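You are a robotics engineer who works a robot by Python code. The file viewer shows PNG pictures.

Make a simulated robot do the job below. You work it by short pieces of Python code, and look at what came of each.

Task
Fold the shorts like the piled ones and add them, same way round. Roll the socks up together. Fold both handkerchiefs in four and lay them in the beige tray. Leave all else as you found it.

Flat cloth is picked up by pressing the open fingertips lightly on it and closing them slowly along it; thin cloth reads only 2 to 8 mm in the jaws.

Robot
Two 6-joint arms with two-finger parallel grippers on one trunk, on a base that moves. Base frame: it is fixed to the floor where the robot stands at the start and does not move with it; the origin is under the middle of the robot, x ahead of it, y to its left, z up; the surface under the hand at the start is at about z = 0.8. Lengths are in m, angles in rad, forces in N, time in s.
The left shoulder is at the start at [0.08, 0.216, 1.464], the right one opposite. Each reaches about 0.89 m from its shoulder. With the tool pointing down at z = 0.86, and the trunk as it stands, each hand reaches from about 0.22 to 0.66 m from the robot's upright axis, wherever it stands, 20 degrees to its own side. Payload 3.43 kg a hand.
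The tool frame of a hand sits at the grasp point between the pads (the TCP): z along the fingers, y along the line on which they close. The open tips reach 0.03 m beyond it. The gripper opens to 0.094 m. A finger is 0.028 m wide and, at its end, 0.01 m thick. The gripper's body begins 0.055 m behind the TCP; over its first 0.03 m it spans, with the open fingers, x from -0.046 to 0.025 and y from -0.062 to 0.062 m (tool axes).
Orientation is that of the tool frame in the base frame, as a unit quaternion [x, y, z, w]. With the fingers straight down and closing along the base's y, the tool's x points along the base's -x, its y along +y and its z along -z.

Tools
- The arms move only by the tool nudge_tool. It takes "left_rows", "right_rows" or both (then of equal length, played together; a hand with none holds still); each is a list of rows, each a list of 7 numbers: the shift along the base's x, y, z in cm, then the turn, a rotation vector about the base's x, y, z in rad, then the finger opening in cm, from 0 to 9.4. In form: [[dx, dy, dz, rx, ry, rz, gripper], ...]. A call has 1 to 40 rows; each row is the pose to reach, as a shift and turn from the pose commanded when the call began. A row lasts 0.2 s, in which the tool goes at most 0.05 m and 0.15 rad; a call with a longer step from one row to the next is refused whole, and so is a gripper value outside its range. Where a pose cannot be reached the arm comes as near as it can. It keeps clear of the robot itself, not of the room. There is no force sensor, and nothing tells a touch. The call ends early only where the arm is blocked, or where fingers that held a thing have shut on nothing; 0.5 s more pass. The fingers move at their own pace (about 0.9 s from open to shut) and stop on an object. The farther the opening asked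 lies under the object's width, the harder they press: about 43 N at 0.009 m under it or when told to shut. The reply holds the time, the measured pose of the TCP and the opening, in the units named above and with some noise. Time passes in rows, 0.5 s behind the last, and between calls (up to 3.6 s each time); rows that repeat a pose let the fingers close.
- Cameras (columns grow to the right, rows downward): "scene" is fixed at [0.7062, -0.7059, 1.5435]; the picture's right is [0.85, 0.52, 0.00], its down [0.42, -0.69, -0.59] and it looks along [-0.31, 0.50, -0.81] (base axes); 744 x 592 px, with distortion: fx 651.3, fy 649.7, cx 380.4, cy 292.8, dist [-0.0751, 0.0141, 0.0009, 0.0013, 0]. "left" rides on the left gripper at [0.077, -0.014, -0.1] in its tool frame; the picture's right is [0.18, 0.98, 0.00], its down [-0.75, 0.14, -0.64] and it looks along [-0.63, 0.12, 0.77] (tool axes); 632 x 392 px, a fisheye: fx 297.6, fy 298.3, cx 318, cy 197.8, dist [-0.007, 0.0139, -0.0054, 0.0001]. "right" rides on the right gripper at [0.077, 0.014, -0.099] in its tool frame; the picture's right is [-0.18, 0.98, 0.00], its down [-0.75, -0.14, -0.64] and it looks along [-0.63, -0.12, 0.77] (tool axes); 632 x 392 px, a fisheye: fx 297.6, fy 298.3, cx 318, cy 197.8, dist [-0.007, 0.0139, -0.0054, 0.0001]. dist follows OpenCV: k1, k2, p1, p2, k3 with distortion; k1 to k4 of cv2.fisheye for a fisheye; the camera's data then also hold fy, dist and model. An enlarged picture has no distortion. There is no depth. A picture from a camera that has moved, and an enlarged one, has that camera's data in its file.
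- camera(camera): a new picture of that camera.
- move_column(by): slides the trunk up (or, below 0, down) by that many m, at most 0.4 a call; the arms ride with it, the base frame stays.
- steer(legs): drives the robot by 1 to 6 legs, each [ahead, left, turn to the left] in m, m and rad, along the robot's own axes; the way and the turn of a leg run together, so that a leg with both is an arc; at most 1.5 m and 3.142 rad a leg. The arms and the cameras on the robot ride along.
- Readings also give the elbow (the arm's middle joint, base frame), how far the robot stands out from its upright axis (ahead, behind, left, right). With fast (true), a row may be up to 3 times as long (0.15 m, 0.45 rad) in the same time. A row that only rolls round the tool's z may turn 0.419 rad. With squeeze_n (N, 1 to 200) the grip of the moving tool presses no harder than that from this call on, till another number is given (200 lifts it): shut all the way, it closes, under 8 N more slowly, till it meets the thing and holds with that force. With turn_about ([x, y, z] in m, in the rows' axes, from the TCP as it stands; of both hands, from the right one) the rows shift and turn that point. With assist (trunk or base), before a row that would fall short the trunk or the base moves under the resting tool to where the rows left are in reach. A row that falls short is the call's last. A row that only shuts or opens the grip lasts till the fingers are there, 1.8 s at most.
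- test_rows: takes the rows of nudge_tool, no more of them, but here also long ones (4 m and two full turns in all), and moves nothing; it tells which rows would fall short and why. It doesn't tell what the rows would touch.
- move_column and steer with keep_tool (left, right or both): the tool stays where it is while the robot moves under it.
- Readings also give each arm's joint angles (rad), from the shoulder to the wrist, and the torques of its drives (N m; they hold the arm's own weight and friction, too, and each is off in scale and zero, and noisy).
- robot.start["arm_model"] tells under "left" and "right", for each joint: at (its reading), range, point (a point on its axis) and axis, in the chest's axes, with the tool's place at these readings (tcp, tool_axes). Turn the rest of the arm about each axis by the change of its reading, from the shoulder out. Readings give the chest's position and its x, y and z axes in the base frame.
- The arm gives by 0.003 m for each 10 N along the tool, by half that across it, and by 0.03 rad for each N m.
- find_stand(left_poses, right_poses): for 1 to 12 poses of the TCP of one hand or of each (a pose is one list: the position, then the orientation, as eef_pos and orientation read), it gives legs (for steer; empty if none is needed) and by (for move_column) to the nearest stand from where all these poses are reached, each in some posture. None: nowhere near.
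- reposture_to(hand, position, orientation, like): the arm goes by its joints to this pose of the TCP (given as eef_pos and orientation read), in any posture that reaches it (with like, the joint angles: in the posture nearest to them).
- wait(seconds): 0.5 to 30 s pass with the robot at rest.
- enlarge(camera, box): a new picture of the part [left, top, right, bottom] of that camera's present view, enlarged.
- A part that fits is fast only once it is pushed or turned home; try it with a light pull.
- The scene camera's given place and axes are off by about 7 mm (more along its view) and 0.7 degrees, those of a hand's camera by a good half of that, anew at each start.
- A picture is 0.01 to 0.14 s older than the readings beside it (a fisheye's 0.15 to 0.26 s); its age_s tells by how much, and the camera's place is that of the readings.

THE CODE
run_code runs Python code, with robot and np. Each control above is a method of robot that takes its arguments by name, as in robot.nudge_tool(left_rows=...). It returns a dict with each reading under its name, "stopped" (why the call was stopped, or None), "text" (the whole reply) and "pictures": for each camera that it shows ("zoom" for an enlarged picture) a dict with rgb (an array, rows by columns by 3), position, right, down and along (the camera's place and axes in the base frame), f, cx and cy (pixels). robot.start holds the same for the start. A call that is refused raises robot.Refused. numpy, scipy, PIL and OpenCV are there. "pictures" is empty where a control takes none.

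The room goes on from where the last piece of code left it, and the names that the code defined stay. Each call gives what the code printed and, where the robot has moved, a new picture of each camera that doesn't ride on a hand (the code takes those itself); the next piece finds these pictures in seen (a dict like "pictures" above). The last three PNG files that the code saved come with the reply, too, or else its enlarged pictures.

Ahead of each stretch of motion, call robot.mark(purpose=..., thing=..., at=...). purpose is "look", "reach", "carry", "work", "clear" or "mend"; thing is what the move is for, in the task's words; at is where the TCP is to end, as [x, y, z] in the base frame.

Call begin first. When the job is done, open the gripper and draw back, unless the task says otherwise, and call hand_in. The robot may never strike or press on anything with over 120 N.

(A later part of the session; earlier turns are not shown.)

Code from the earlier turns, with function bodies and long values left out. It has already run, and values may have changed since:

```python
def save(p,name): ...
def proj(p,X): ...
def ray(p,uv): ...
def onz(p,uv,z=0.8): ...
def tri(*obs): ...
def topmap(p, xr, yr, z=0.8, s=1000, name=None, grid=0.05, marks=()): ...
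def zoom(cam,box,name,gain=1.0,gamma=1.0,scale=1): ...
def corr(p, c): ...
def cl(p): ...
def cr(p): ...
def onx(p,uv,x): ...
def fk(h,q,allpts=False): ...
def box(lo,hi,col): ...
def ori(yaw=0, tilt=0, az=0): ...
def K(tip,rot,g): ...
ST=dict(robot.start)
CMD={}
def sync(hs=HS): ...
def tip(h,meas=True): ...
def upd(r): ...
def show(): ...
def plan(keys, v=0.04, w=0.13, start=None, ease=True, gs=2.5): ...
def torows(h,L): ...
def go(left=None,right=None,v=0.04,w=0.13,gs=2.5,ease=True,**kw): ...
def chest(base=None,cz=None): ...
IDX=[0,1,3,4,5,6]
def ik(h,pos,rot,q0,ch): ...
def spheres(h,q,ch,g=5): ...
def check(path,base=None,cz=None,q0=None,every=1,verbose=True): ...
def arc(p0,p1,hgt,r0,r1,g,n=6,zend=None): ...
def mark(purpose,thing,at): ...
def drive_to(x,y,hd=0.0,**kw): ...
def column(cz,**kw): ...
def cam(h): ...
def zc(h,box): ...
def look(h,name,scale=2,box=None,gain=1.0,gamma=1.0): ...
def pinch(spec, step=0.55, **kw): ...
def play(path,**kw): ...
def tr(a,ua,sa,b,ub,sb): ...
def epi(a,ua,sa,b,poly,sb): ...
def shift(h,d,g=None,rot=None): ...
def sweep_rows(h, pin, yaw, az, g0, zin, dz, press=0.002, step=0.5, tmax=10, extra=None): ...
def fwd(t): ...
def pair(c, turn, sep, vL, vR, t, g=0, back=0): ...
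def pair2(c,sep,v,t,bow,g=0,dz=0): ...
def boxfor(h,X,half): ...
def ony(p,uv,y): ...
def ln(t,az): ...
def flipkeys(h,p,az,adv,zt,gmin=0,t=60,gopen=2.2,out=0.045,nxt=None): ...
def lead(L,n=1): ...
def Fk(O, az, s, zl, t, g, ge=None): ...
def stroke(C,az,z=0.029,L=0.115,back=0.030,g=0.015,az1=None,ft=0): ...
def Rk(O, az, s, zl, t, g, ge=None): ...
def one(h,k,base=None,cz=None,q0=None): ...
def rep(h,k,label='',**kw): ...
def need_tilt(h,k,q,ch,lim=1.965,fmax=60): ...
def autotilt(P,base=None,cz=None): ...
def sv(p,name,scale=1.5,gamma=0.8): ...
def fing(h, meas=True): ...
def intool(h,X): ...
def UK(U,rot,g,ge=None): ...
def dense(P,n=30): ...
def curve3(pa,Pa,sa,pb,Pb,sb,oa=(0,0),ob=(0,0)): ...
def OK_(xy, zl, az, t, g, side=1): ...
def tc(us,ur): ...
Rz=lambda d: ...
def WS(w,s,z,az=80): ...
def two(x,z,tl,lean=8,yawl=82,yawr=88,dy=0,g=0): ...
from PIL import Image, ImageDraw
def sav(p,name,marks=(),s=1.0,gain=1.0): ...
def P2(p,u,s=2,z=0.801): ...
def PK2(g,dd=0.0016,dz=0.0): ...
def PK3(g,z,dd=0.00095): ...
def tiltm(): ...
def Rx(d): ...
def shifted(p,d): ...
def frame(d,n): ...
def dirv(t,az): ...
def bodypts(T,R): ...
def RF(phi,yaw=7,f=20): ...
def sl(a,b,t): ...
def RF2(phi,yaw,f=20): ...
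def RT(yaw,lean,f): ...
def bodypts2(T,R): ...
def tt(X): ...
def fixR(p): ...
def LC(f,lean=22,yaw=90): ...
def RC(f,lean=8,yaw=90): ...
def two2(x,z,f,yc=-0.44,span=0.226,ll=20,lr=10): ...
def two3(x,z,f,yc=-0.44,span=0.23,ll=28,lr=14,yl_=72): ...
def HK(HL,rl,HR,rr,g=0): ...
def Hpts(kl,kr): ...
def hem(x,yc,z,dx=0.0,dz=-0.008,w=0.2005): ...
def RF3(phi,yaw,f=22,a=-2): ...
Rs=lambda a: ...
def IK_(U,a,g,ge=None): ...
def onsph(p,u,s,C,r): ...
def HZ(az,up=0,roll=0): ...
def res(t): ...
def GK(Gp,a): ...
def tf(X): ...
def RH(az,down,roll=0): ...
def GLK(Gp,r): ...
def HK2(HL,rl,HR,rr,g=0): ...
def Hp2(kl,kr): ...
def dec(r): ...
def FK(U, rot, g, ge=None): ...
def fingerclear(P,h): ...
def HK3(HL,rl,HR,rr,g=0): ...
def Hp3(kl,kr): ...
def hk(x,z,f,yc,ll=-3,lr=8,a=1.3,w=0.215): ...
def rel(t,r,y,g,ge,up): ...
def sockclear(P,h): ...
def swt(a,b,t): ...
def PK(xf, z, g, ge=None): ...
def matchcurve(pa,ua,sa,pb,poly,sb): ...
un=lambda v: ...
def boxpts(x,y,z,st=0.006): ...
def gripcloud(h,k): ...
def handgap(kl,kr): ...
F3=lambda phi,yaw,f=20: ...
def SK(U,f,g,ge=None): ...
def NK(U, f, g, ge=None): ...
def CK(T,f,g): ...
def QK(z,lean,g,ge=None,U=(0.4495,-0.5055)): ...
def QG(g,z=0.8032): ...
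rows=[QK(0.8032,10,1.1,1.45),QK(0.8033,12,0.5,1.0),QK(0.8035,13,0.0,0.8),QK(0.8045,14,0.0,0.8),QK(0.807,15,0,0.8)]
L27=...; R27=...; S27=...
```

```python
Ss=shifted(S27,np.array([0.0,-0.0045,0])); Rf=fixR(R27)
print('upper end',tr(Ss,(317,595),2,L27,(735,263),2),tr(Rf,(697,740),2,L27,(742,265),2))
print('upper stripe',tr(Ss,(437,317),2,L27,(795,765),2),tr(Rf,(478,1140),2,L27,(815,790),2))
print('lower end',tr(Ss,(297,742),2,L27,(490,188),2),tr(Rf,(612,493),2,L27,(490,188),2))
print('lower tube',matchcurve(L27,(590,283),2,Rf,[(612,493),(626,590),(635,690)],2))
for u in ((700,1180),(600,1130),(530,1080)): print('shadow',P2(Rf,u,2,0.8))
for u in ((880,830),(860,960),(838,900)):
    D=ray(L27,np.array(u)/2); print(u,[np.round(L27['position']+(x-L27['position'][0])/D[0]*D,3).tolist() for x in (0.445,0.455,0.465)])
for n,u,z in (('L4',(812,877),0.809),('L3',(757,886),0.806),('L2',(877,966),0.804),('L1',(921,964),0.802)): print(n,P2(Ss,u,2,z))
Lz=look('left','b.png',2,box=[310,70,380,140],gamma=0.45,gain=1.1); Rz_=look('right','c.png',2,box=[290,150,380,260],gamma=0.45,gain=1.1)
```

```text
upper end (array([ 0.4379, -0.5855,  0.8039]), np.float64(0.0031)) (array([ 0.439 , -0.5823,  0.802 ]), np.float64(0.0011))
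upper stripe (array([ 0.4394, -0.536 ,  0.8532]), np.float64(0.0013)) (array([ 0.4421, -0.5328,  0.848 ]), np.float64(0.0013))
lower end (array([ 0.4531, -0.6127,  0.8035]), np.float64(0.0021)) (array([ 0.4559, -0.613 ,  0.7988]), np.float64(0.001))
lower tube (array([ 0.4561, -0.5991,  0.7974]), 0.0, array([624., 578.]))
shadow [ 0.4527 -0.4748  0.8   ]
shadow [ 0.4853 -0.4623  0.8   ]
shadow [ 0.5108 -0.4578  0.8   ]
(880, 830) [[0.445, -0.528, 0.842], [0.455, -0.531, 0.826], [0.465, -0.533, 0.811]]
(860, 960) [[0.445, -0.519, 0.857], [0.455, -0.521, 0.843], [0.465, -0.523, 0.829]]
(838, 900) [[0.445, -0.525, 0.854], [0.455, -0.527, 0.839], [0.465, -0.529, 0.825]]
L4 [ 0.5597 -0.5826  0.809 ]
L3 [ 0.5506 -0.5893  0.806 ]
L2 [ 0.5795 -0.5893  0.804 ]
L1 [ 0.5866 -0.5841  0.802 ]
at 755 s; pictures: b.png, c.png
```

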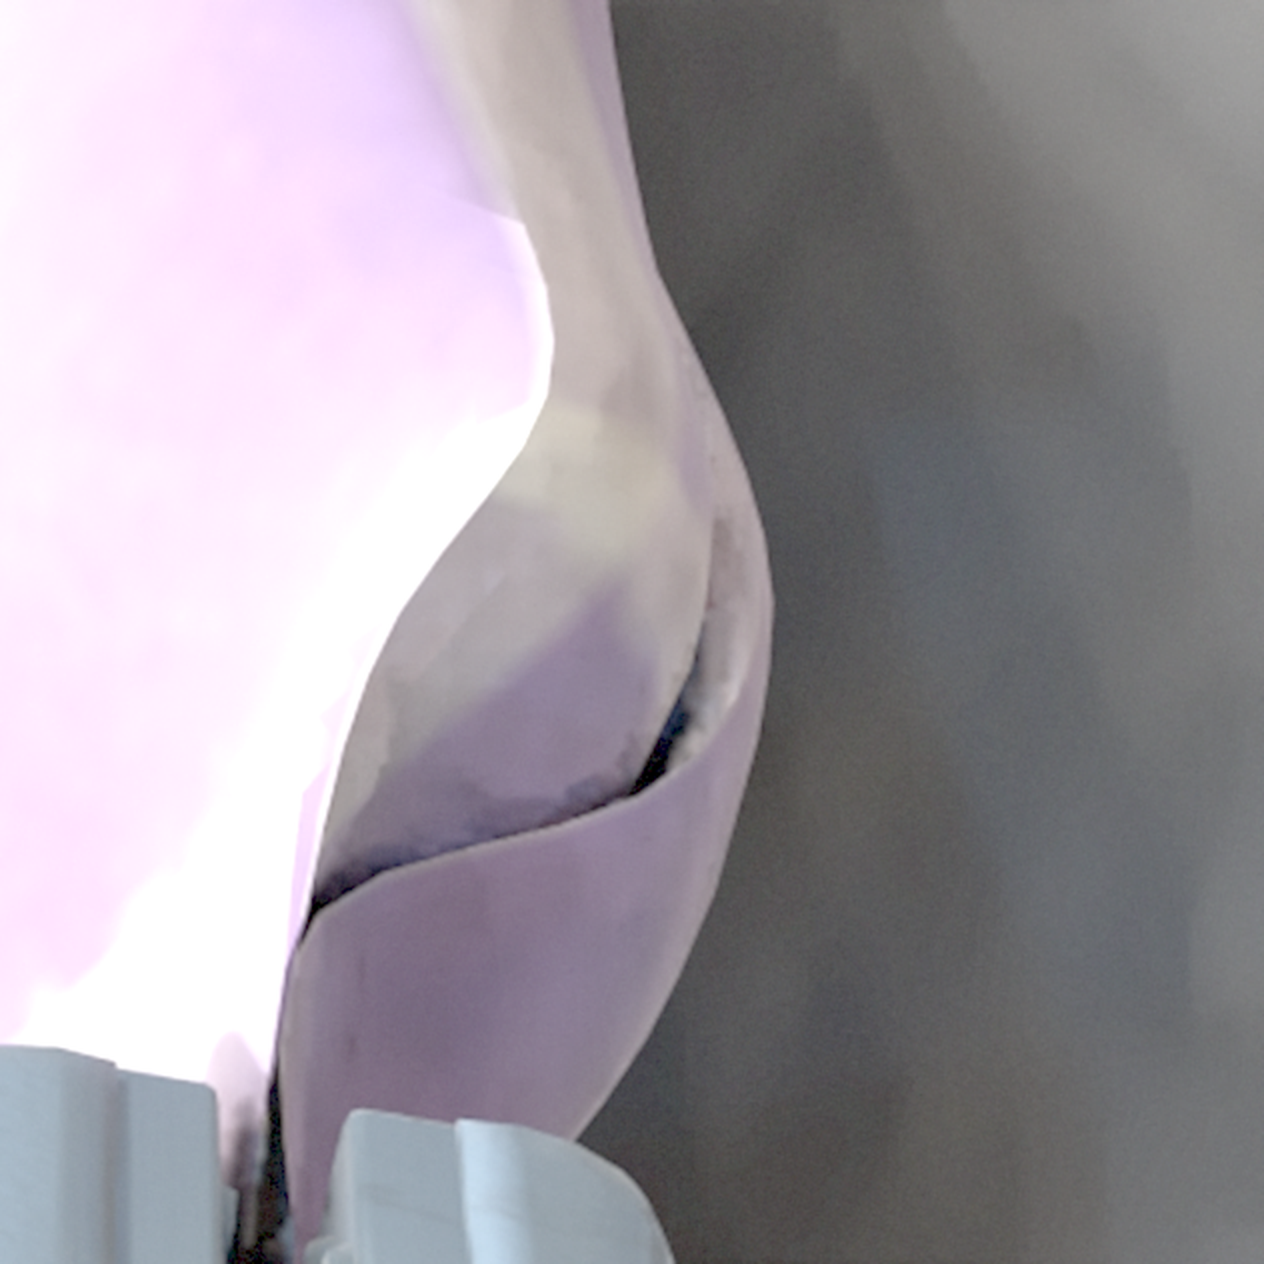

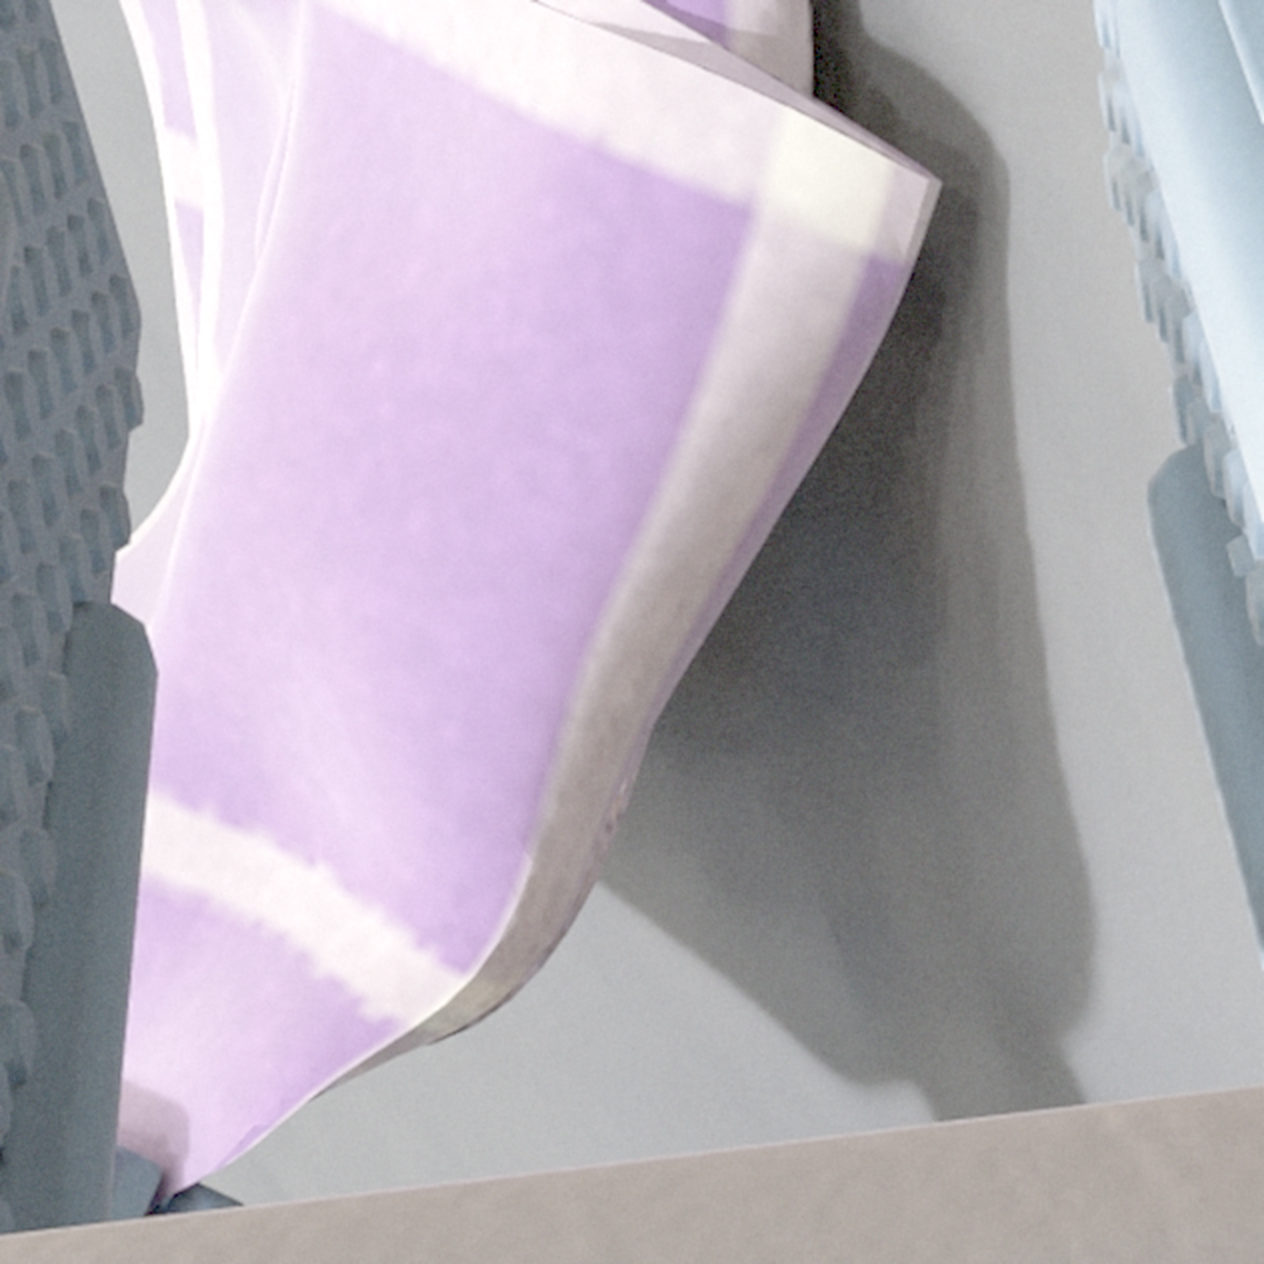

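```python
for base in ((0.023,-0.519,-0.014),(-0.04,-0.46,-0.014),(-0.07,-0.44,-0.014),(-0.10,-0.44,-0.014)):
    print(base)
    seq=[K([0.325,-0.435,0.812],RC(60,0,90),3),K([0.30,-0.435,0.80],RC(60,0,90),5),K([0.335,-0.44,0.80],RC(70,0,90),5),K([0.55,-0.92,0.91],RC(45,0,90),0),K([0.46,-0.92,0.815],RC(28,0,90),0)]
    ch=chest(base,1.39); q=np.array(ST['right_joint angles'])
    for k in seq:
        q,e=ik('right',k[0],k[1],q,ch); s=spheres('right',q,ch,k[2])
        print('  ',np.round(q[IDX],2),round(e,3),'trunk dist',round(float((np.hypot(s[:,0]-base[0],s[:,1]-base[1])-s[:,3]).min()),3))
# the limit met earlier, for comparison
ch=chest(None,None)
for f in (48,52):
    k=FK([0.342,-0.385,0.800],LC(f,0,-90),4.8); q,e=ik('left',k[0],k[1],np.array([-0.9,-0.66,0,1.9,-0.9,-0.9,-0.1]),ch); s=spheres('left',q,ch,4.8)
    print(f,round(float((np.hypot(s[:,0]-0.023,s[:,1]+0.519)-s[:,3]).min()),3))
print({k:v for k,v in ST.items() if 'stands' in k or 'out' in k})
```

```text
(0.023, -0.519, -0.014)
   [-1.51 -0.11  1.49 -1.06 -1.41  0.13] 0.0 trunk dist 0.045
   [-1.6  -0.1   1.44 -1.06 -1.47  0.21] 0.0 trunk dist 0.028
   [-1.54 -0.07  1.28 -1.26 -1.41  0.32] 0.0 trunk dist 0.04
   [ 0.56 -0.04  1.88 -2.71  1.18  0.97] 0.0 trunk dist 0.19
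   [ 0.62 -0.13  1.8  -2.85  1.28  0.91] 0.0 trunk dist 0.164
(-0.04, -0.46, -0.014)
   [-1.25 -0.23  1.6  -1.08 -1.18  0.01] 0.0 trunk dist 0.098
   [-1.34 -0.24  1.57 -1.09 -1.24  0.1 ] 0.0 trunk dist 0.081
   [-1.27 -0.2   1.41 -1.33 -1.17  0.26] 0.0 trunk dist 0.094
   [ 0.6   0.19  1.6  -2.68  1.15  0.91] 0.0 trunk dist 0.264
   [ 0.65  0.11  1.54 -2.83  1.27  0.87] 0.0 trunk dist 0.239
(-0.07, -0.44, -0.014)
   [-1.11 -0.25  1.62 -1.08 -1.06 -0.06] 0.0 trunk dist 0.12
   [-1.2  -0.27  1.59 -1.1  -1.12  0.03] 0.0 trunk dist 0.106
   [-1.12 -0.22  1.42 -1.37 -1.03  0.23] 0.0 trunk dist 0.117
   [ 0.6   0.3   1.46 -2.67  1.12  0.89] 0.0 trunk dist 0.296
   [ 0.64  0.21  1.41 -2.83  1.24  0.87] 0.0 trunk dist 0.273
(-0.1, -0.44, -0.014)
   [-1.01 -0.21  1.58 -1.07 -0.97 -0.12] 0.0 trunk dist 0.133
   [-1.09 -0.23  1.56 -1.1  -1.03 -0.03] 0.0 trunk dist 0.123
   [-1.02 -0.18  1.39 -1.39 -0.94  0.2 ] 0.0 trunk dist 0.132
   [ 0.56  0.37  1.35 -2.69  1.07  0.91] 0.0 trunk dist 0.317
   [ 0.6   0.29  1.3  -2.85  1.2   0.9 ] 0.0 trunk dist 0.294
48 0.143
52 0.136
{'stands out': [0.45, 0.34, 0.32, 0.41], "left joints allow a turn about the tool's z of": [3.665, -2.094], "right joints allow a turn about the tool's z of": [3.316, -2.618], 'left hand out of reach, approached as far as the arm can': 'row 8 (row 8: joint 3 at its end (1 is at the shoulder); short by 0.014 m and 0.07 rad)'}
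at 755 s; pictures: none, as the robot has not moved
```

```python
Sf=look('scene','a.png',1.5,gamma=0.7)
print([np.round(P2(Sf,u,1,0.0),2) for u in ((0,165),(70,120),(160,68),(200,68),(420,135))])
for base in ((-0.09,-0.42,-0.014),(-0.105,-0.41,-0.014),(-0.12,-0.40,-0.014)):
    print(base)
    seq=[K([0.325,-0.435,0.812],RC(58,0,90),3),K([0.30,-0.435,0.80],RC(58,0,90),5),K([0.335,-0.44,0.80],RC(65,0,90),5),K([0.55,-0.92,0.91],RC(45,0,90),0),K([0.46,-0.92,0.815],RC(28,0,90),0)]
    ch=chest(base,1.39); out=[]
    for k,q0 in zip(seq,[[-1,-0.2,0,1.6,-1,-1,0]]*3+[[0.6,0.3,0,1.4,0.6,-1.1,-2.2]]*2):
        q,e=ik('right',k[0],k[1],np.array(q0,float),ch); s=spheres('right',q,ch,k[2])
        print('  ',np.round(q[IDX],2),round(e,3),'trunk dist',round(float((np.hypot(s[:,0]-base[0],s[:,1]-base[1])-s[:,3]).min()),3))
Lb=look('left','b.png',2,gamma=0.8); Rb=look('right','c.png',2,gamma=0.8)
```

```text
[array([-1.26,  0.02, -0.  ]), array([-1.22,  0.31,  0.  ]), array([-1.15,  0.72,  0.  ]), array([-1.01,  0.8 ,  0.  ]), array([-0.08,  0.89,  0.  ])]
(-0.09, -0.42, -0.014)
   [-0.98 -0.27  1.66 -1.02 -0.96 -0.17] 0.0 trunk dist 0.138
   [-1.07 -0.29  1.64 -1.05 -1.02 -0.07] 0.0 trunk dist 0.127
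   [-0.98 -0.25  1.51 -1.25 -0.91  0.05] 0.0 trunk dist 0.138
   [ 0.61  0.38  1.34  0.48 -1.08 -2.28] 0.0 trunk dist 0.322
   [ 0.65  0.3   1.29  0.31 -1.21 -2.29] 0.0 trunk dist 0.3
(-0.105, -0.41, -0.014)
   [-0.91 -0.27  1.65 -1.   -0.9  -0.22] 0.0 trunk dist 0.146
   [-0.99 -0.29  1.64 -1.04 -0.95 -0.12] 0.0 trunk dist 0.137
   [-0.91 -0.25  1.51 -1.25 -0.84  0.02] 0.0 trunk dist 0.146
   [ 0.6   0.43  1.25  0.49 -1.06 -2.29] 0.0 trunk dist 0.339
   [ 0.65  0.36  1.2   0.32 -1.18 -2.3 ] 0.0 trunk dist 0.318
(-0.12, -0.4, -0.014)
   [-0.84 -0.26  1.65 -0.98 -0.84 -0.27] 0.0 trunk dist 0.154
   [-0.91 -0.29  1.63 -1.03 -0.89 -0.17] 0.0 trunk dist 0.147
   [-0.83 -0.24  1.51 -1.25 -0.77 -0.01] 0.0 trunk dist 0.154
   [ 0.6   0.49  1.15  0.5  -1.02 -2.31] 0.0 trunk dist 0.356
   [ 0.64  0.42  1.11  0.32 -1.15 -2.3 ] 0.0 trunk dist 0.336
at 755 s; pictures: a.png, b.png, c.png
```

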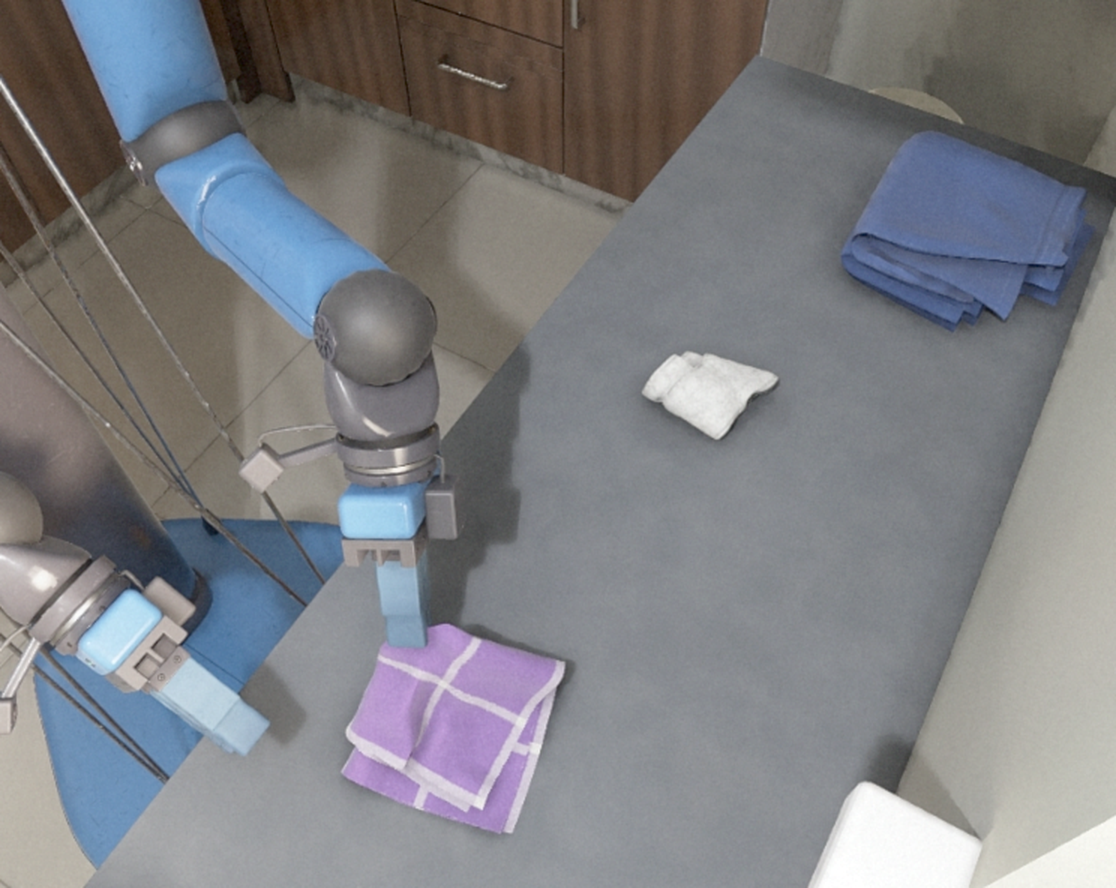

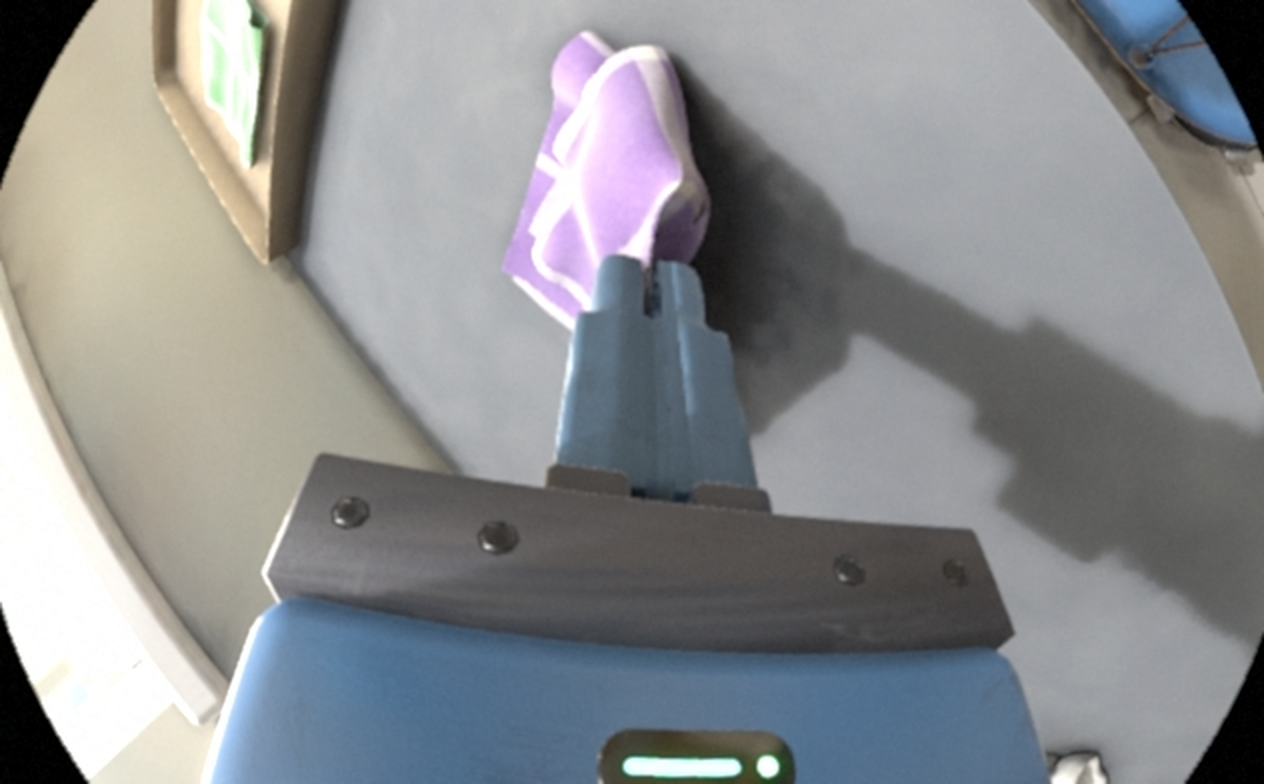

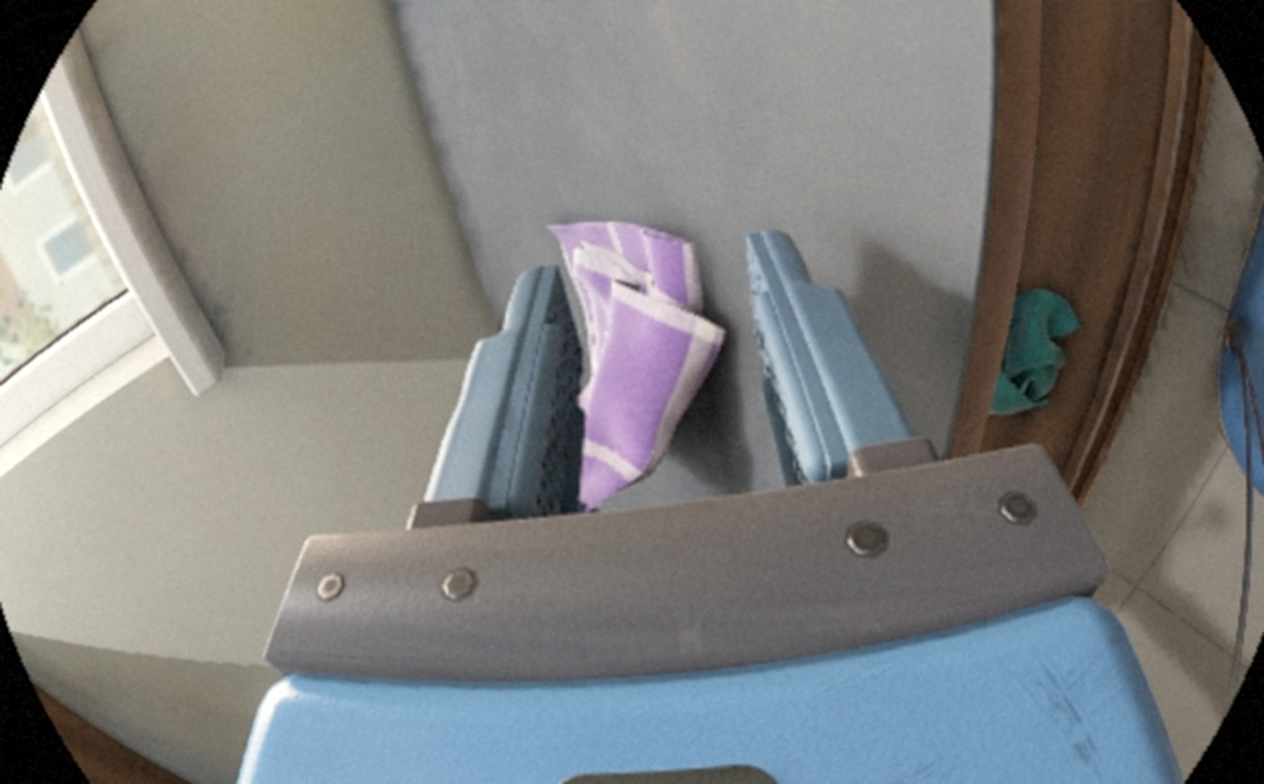

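```python
import linecache, inspect
show()
```

```text
left tip [ 0.4616 -0.5187  0.8746] err mm [-0.2 -0.7  0.6] rot 0.003 open 0.0025 q [-0.34, -0.157, 0.0, 1.974, 0.34, -1.318, 0.803] tau [-0.44, 6.05, 1.25, 9.15, 0.61, 0.7, 0.09]
right tip [ 0.3996 -0.6348  0.8525] err mm [-0.4 -0.8 -0.5] rot 0.002 open 0.0439 q [-0.794, -0.567, 0.0, 1.998, -0.888, -0.848, -0.382] tau [0.12, -1.47, -0.05, 5.1, -0.86, 0.57, -0.17]
t 754.8 base [0.0233, -0.5191, -0.014] chest [0.0241, -0.5214, 1.3905]
at 755 s; pictures: none, as the robot has not moved
```

```python
S=cam('scene'); Image.fromarray(S['rgb']).save('a.png')
pl=look('left','b.png',2); pr=look('right','c.png',2)
for X in [(0.454,-0.613,0.805),(0.587,-0.584,0.8),(0.4616,-0.5187,0.8746),(0.342,-0.43,0.8),(0.342,-0.62,0.8)]:
    print(X,proj(S,np.array(X)))
```

```text
(0.454, -0.613, 0.805) [226.8687 517.6849]
(0.587, -0.584, 0.8) [339.7799 559.5891]
(0.4616, -0.5187, 0.8746) [273.1074 430.1881]
(0.342, -0.43, 0.8) [246.9733 355.1864]
(0.342, -0.62, 0.8) [149.8955 474.0394]
at 755 s; pictures: a.png, b.png, c.png
```

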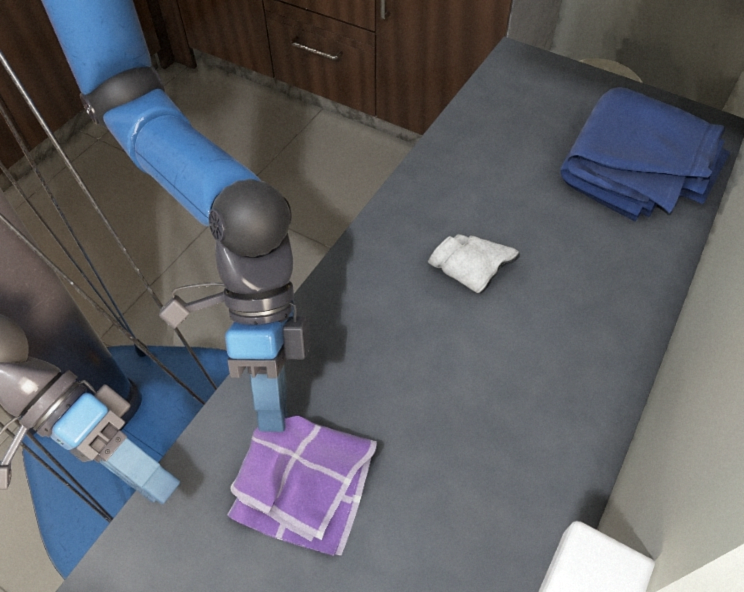

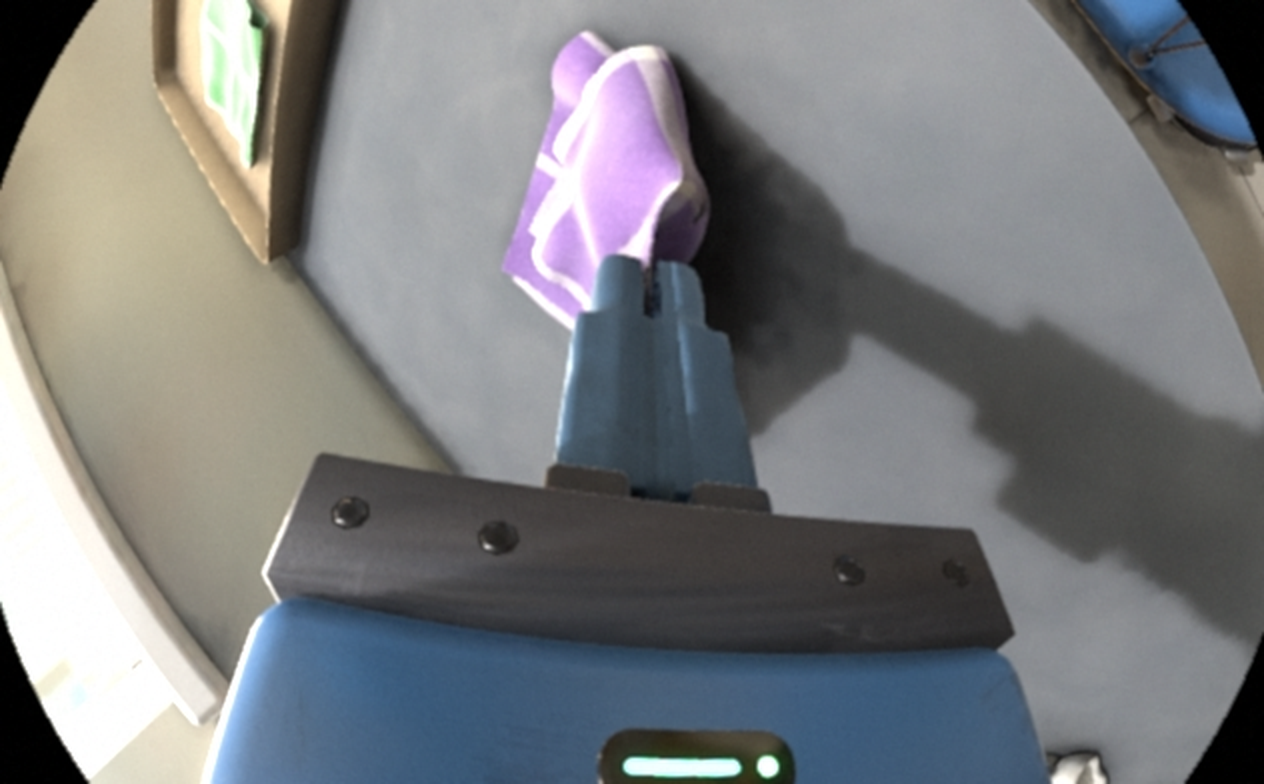

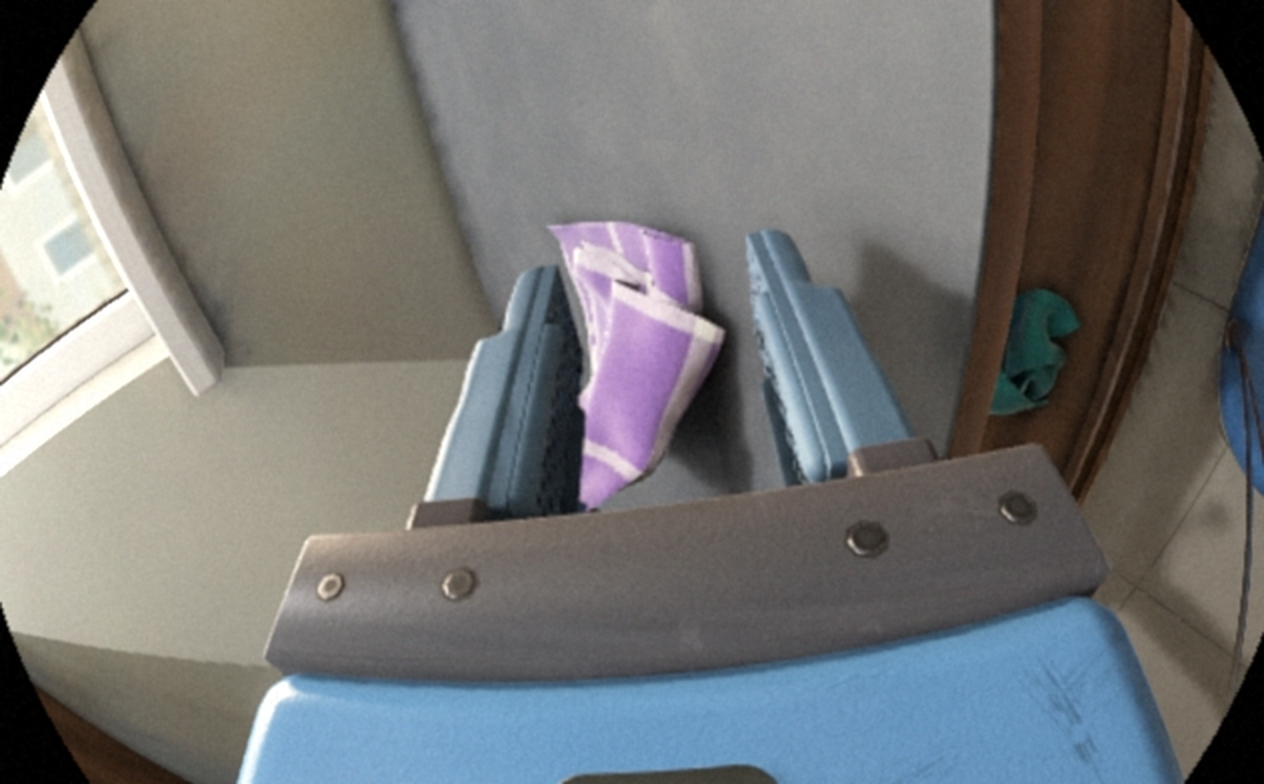

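```python
Sz=look('scene','a.png',1.5,[200,390,400,580])
prz=look('right','b.png',1.5,[250,90,400,270])
kl=[K((0.450,-0.503,0.858),RT(27,39,6),0),K((0.440,-0.490,0.828),RT(30,45,6),0)]
P=plan(dict(left=kl),v=0.015,w=0.08); check(P); print(fingerclear(P,'left'))
print(RT(30,45,6).as_matrix(), RT(24,34,6).as_matrix())
print(CMD['left'][2],CMD['right'][2])
```

```text
0 | l [-0.32 -0.18  1.97  0.37 -1.27  0.79] e0.000 wall0.347 sill0.30 tab0.106 | gap 0.085
 1 | l [-0.29 -0.24  1.97  0.41 -1.18  0.76] e0.000 wall0.354 sill0.31 tab0.092 | gap 0.085
 2 | l [-0.26 -0.28  1.94  0.46 -1.10  0.71] e0.000 wall0.359 sill0.33 tab0.076 | gap 0.086
 3 | l [-0.23 -0.31  1.91  0.53 -1.01  0.65] e0.000 wall0.364 sill0.34 tab0.059 | gap 0.088
 4 | l [-0.22 -0.32  1.88  0.56 -0.96  0.61] e0.000 wall0.366 sill0.35 tab0.049 | gap 0.090
[np.float64(62.5), np.float64(52.7), np.float64(41.2), np.float64(27.9), np.float64(19.9)]
[[-0.8243 -0.3536  0.4421]
 [-0.5613  0.6124 -0.5568]
 [-0.0739 -0.7071 -0.7032]] [[-0.8848 -0.3372  0.3217]
 [-0.4579  0.7574 -0.4655]
 [-0.0867 -0.5592 -0.8245]]
0.0 4.5
at 755 s; pictures: a.png, b.png
```

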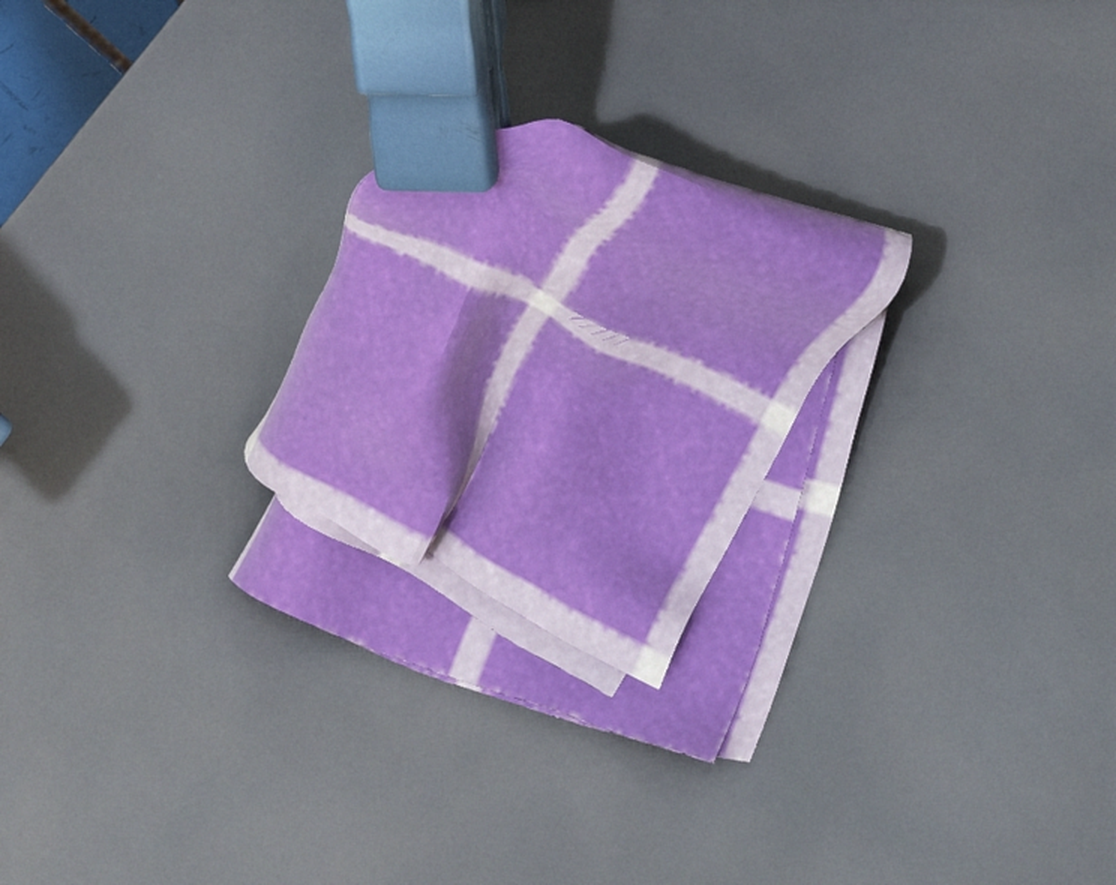

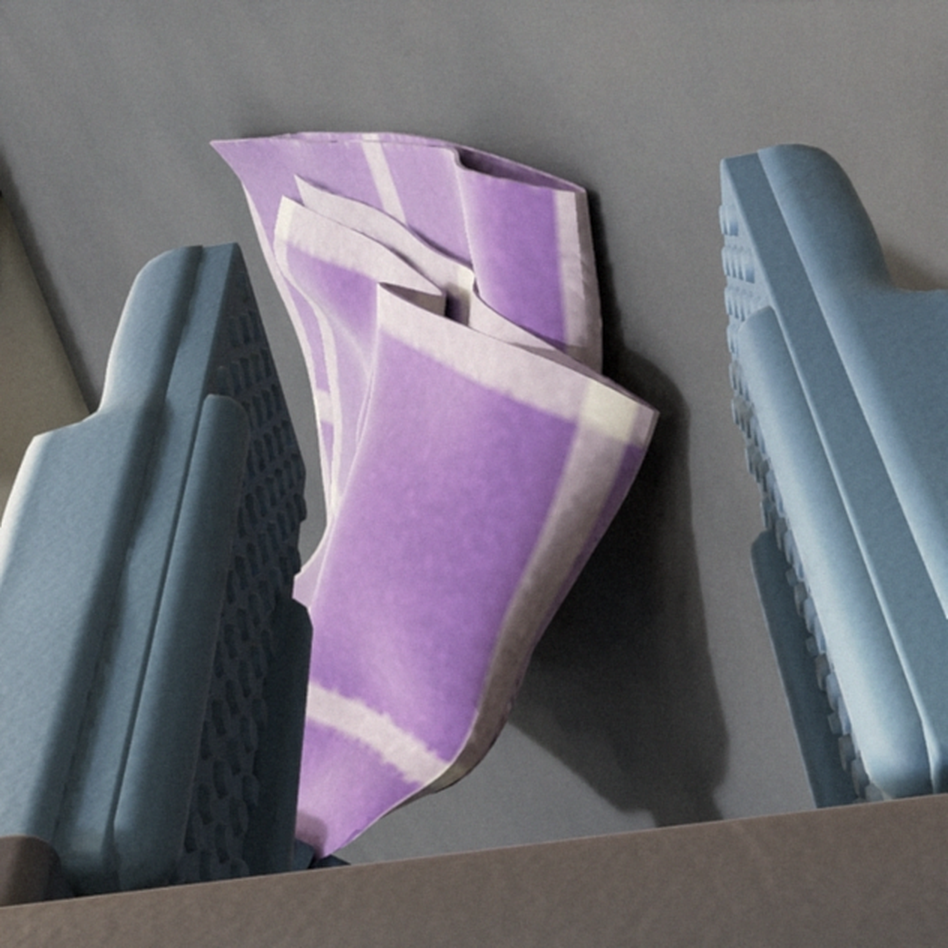

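```python
B=(-0.115,-0.40,-0.014)
kl=[K((0.450,-0.503,0.858),RT(27,39,6),0),K((0.435,-0.486,0.832),RT(30,45,6),0),K((0.328,-0.387,0.824),RT(30,45,6),0)]
b0=np.array(ST['robot x, y, heading']); db=np.array([B[0]-b0[0],B[1]-b0[1],0])
st=dict(left=CMD['left'],right=(CMD['right'][0]+db,CMD['right'][1],4.5))
kr=[K((0.262,-0.516,0.85),RC(57,0,90),4.5),K((0.262,-0.51,0.845),RC(58,0,90),4.5),K((0.262,-0.47,0.83),RC(62,0,90),4.5)]
P=plan(dict(left=kl,right=kr),v=0.02,w=0.08,start=st); check(P,base=B,every=2); print(fingerclear(P,'left'))
for yaw in (30,20,10,0):
    print(yaw,[round(handgap(K((0.328,-0.387,0.824),RT(yaw,45,6),0),CK((0.335,y,0.812),60,4.0)),4) for y in(-0.435,-0.45,-0.465,-0.48)])
```

```text
 0 | l [-0.47  0.30  1.40  0.30 -1.13  0.90] e0.000 wall0.347 sill0.30 tab0.104 | r [-0.78 -0.57  1.99 -0.90 -0.83 -0.38] e0.000 wall0.534 sill0.50 tab9.000 | gap 0.090
 2 | l [-0.44  0.18  1.43  0.38 -0.95  0.87] e0.000 wall0.363 sill0.34 tab0.066 | r [-0.81 -0.56  1.96 -0.95 -0.83 -0.31] e0.000 wall0.535 sill0.50 tab9.000 | gap 0.059
 4 | l [-0.41  0.09  1.48  0.44 -0.88  0.83] e0.000 wall0.382 sill0.36 tab0.050 | r [-0.85 -0.54  1.92 -1.00 -0.85 -0.24] e0.000 wall0.535 sill0.51 tab9.000 | gap 0.049
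 6 | l [-0.38  0.00  1.57  0.46 -0.90  0.80] e0.000 wall0.405 sill0.39 tab0.047 | r [-0.90 -0.52  1.89 -1.05 -0.88 -0.18] e0.000 wall0.536 sill0.51 tab9.000 | gap 0.052
 8 | l [-0.33 -0.10  1.67  0.49 -0.92  0.75] e0.000 wall0.434 sill0.43 tab0.045 | r [-0.95 -0.50  1.85 -1.09 -0.92 -0.12] e0.000 wall0.536 sill0.51 tab9.000 | gap 0.047
10 | l [-0.28 -0.21  1.77  0.53 -0.94  0.68] e0.000 wall0.467 sill0.47 tab9.000 | r [-1.01 -0.47  1.81 -1.13 -0.96 -0.06] e0.000 wall0.537 sill0.51 tab9.000 | gap 0.049
11 | l [-0.26 -0.24  1.80  0.54 -0.95  0.66] e0.000 wall0.478 sill0.48 tab9.000 | r [-1.02 -0.46  1.80 -1.13 -0.97 -0.05] e0.000 wall0.537 sill0.51 tab9.000 | gap 0.048
[np.float64(61.1), np.float64(49.2), np.float64(33.0), np.float64(23.6), np.float64(21.5), np.float64(19.8), np.float64(18.4), np.float64(17.4), np.float64(16.6), np.float64(16.2), np.float64(18.0), np.float64(18.9)]
30 [0.0017, 0.0067, 0.0155, 0.0268]
20 [0.0107, 0.021, 0.0338, 0.0478]
10 [0.0227, 0.0366, 0.0501, 0.0595]
0 [0.0235, 0.0382, 0.0527, 0.0608]
at 755 s; pictures: none, as the robot has not moved
```

```python
mark('carry','purple handkerchief',K((0.328,-0.387,0.824),RT(12,45,6),0)[0])
r=drive_to(-0.115,-0.40,-0.014,keep_tool='left'); print(r.get('stopped'))
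CMD['left']=(CMD['left'][0],CMD['left'][1],0.0); CMD['right']=(CMD['right'][0],CMD['right'][1],4.5)
show()
Sz=look('scene','a.png',1.5,[200,390,400,580])
```

```text
None
left tip [ 0.4638 -0.5166  0.8739] err mm [0. 0. 0.] rot 0.000 open 0.0025 q [-0.476, 0.332, 0.0, 1.379, 0.283, -1.176, 0.902] tau [-0.82, 15.73, 1.11, 9.06, 0.38, 0.62, 0.14]
right tip [ 0.2633 -0.5132  0.8525] err mm [0. 0. 0.] rot 0.000 open 0.0439 q [-0.794, -0.567, 0.0, 1.998, -0.888, -0.848, -0.382] tau [0.19, -1.75, -0.27, 5.2, -0.81, 0.66, -0.19]
t 759.4 base [-0.1153, -0.3993, -0.014] chest [-0.1124, -0.3995, 1.3905]
at 759 s; pictures: scene, a.png
```

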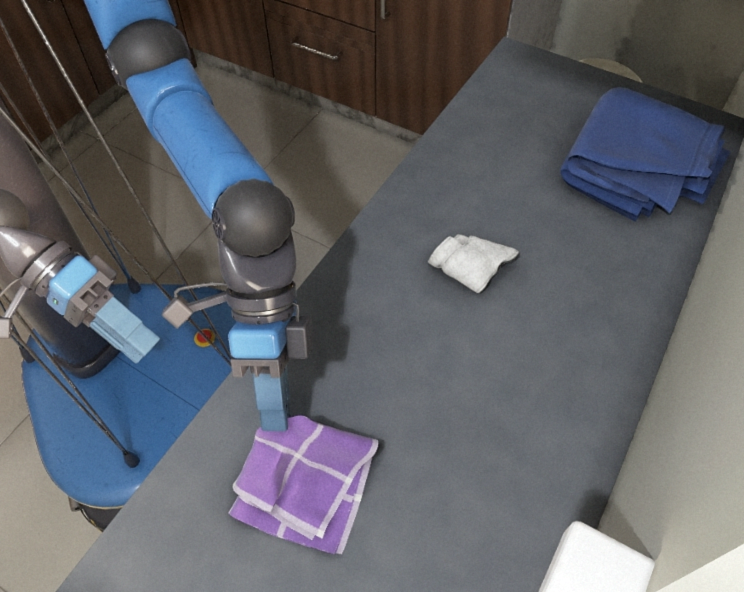

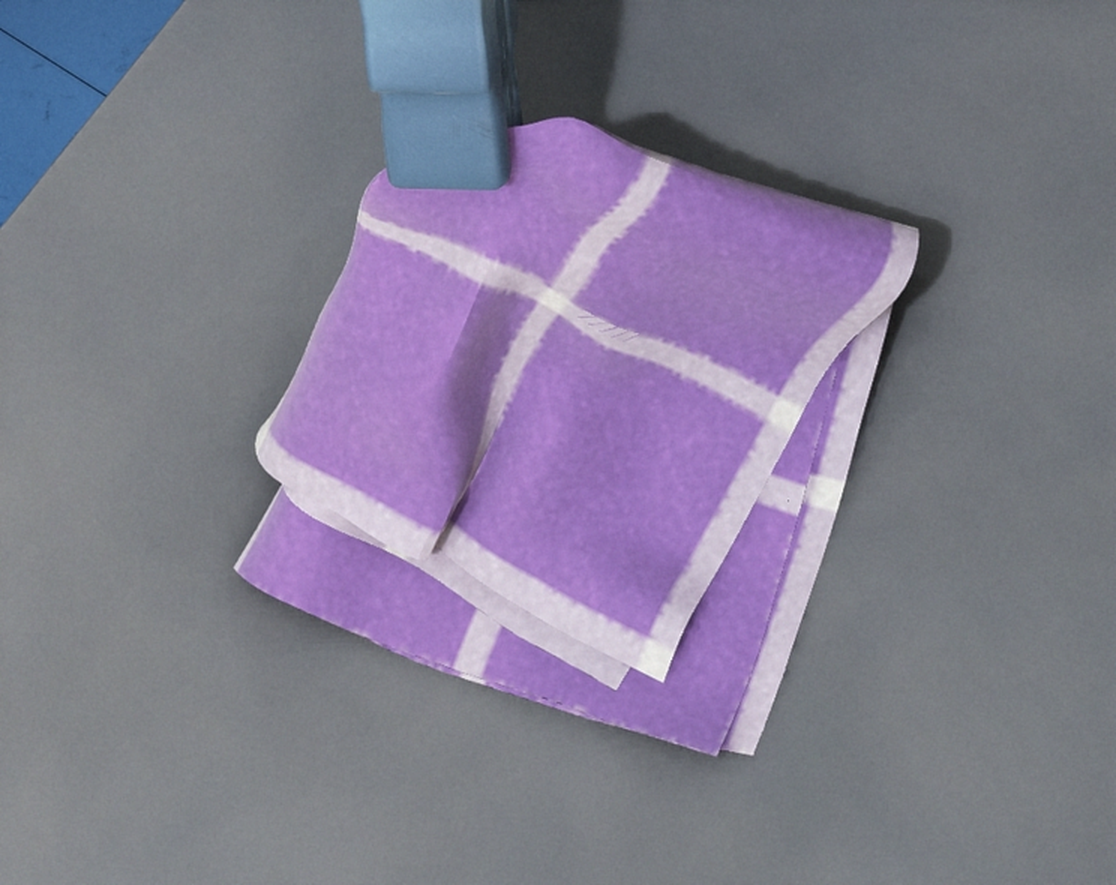

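```python
kl=[K((0.452,-0.502,0.860),RT(22,39,6),0),K((0.430,-0.481,0.835),RT(18,45,6),0),K((0.368,-0.424,0.826),RT(12,45,6),0)]
kr=[K((0.265,-0.512,0.850),RC(57,0,90),4.5),K((0.268,-0.508,0.845),RC(58,0,90),4.5),K((0.275,-0.495,0.835),RC(60,0,90),4.5)]
P=plan(dict(left=kl,right=kr),v=0.016,w=0.08); check(P,every=3); print(fingerclear(P,'left'))
mark('carry','purple handkerchief',kl[-1][0])
print(play(P)); show()
Sz=look('scene','a.png',1.5,[170,300,370,490]); pr=look('right','b.png',2); pl=look('left','c.png',2)
```

```text
0 | l [-0.46  0.31  1.38  0.32 -1.15  0.86] e0.000 wall0.344 sill0.30 tab0.106 | r [-0.78 -0.56  1.99 -0.89 -0.83 -0.38] e0.000 wall0.532 sill0.50 tab9.000 | gap 0.092
 3 | l [-0.37  0.20  1.39  0.53 -1.03  0.62] e0.000 wall0.364 sill0.34 tab0.066 | r [-0.80 -0.54  1.95 -0.95 -0.82 -0.32] e0.000 wall0.530 sill0.50 tab9.000 | gap 0.069
 6 | l [-0.31  0.11  1.45  0.64 -1.06  0.47] e0.000 wall0.388 sill0.37 tab0.050 | r [-0.82 -0.52  1.91 -0.99 -0.82 -0.27] e0.000 wall0.527 sill0.50 tab9.000 | gap 0.076
 9 | l [-0.24  0.01  1.56  0.69 -1.14  0.36] e0.000 wall0.418 sill0.41 tab0.047 | r [-0.84 -0.50  1.87 -1.04 -0.83 -0.22] e0.000 wall0.524 sill0.50 tab9.000 | gap 0.084
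10 | l [-0.22 -0.01  1.58  0.70 -1.16  0.34] e0.000 wall0.425 sill0.42 tab0.047 | r [-0.85 -0.49  1.86 -1.05 -0.83 -0.21] e0.000 wall0.523 sill0.50 tab9.000 | gap 0.086
[np.float64(62.5), np.float64(54.1), np.float64(44.1), np.float64(33.4), np.float64(26.8), np.float64(24.1), np.float64(21.8), np.float64(19.9), np.float64(18.7), np.float64(18.0), np.float64(17.9)]
True
left tip [ 0.3683 -0.4236  0.8257] err mm [ 0.3  0.4 -0.3] rot 0.006 open 0.0025 q [-0.225, -0.019, 0.0, 1.592, 0.695, -1.157, 0.342] tau [-1.03, 9.24, 1.2, 8.77, 0.78, 0.42, 0.16]
right tip [ 0.2751 -0.4951  0.8348] err mm [ 0.1 -0.1 -0.2] rot 0.005 open 0.0439 q [-0.859, -0.501, 0.0, 1.864, -1.044, -0.841, -0.199] tau [0.04, -0.54, -0.25, 4.8, -0.91, 0.32, -0.18]
t 762.2 base [-0.1152, -0.3993, -0.014] chest [-0.1119, -0.3997, 1.3905]
at 762 s; pictures: scene, a.png, b.png, c.png
```

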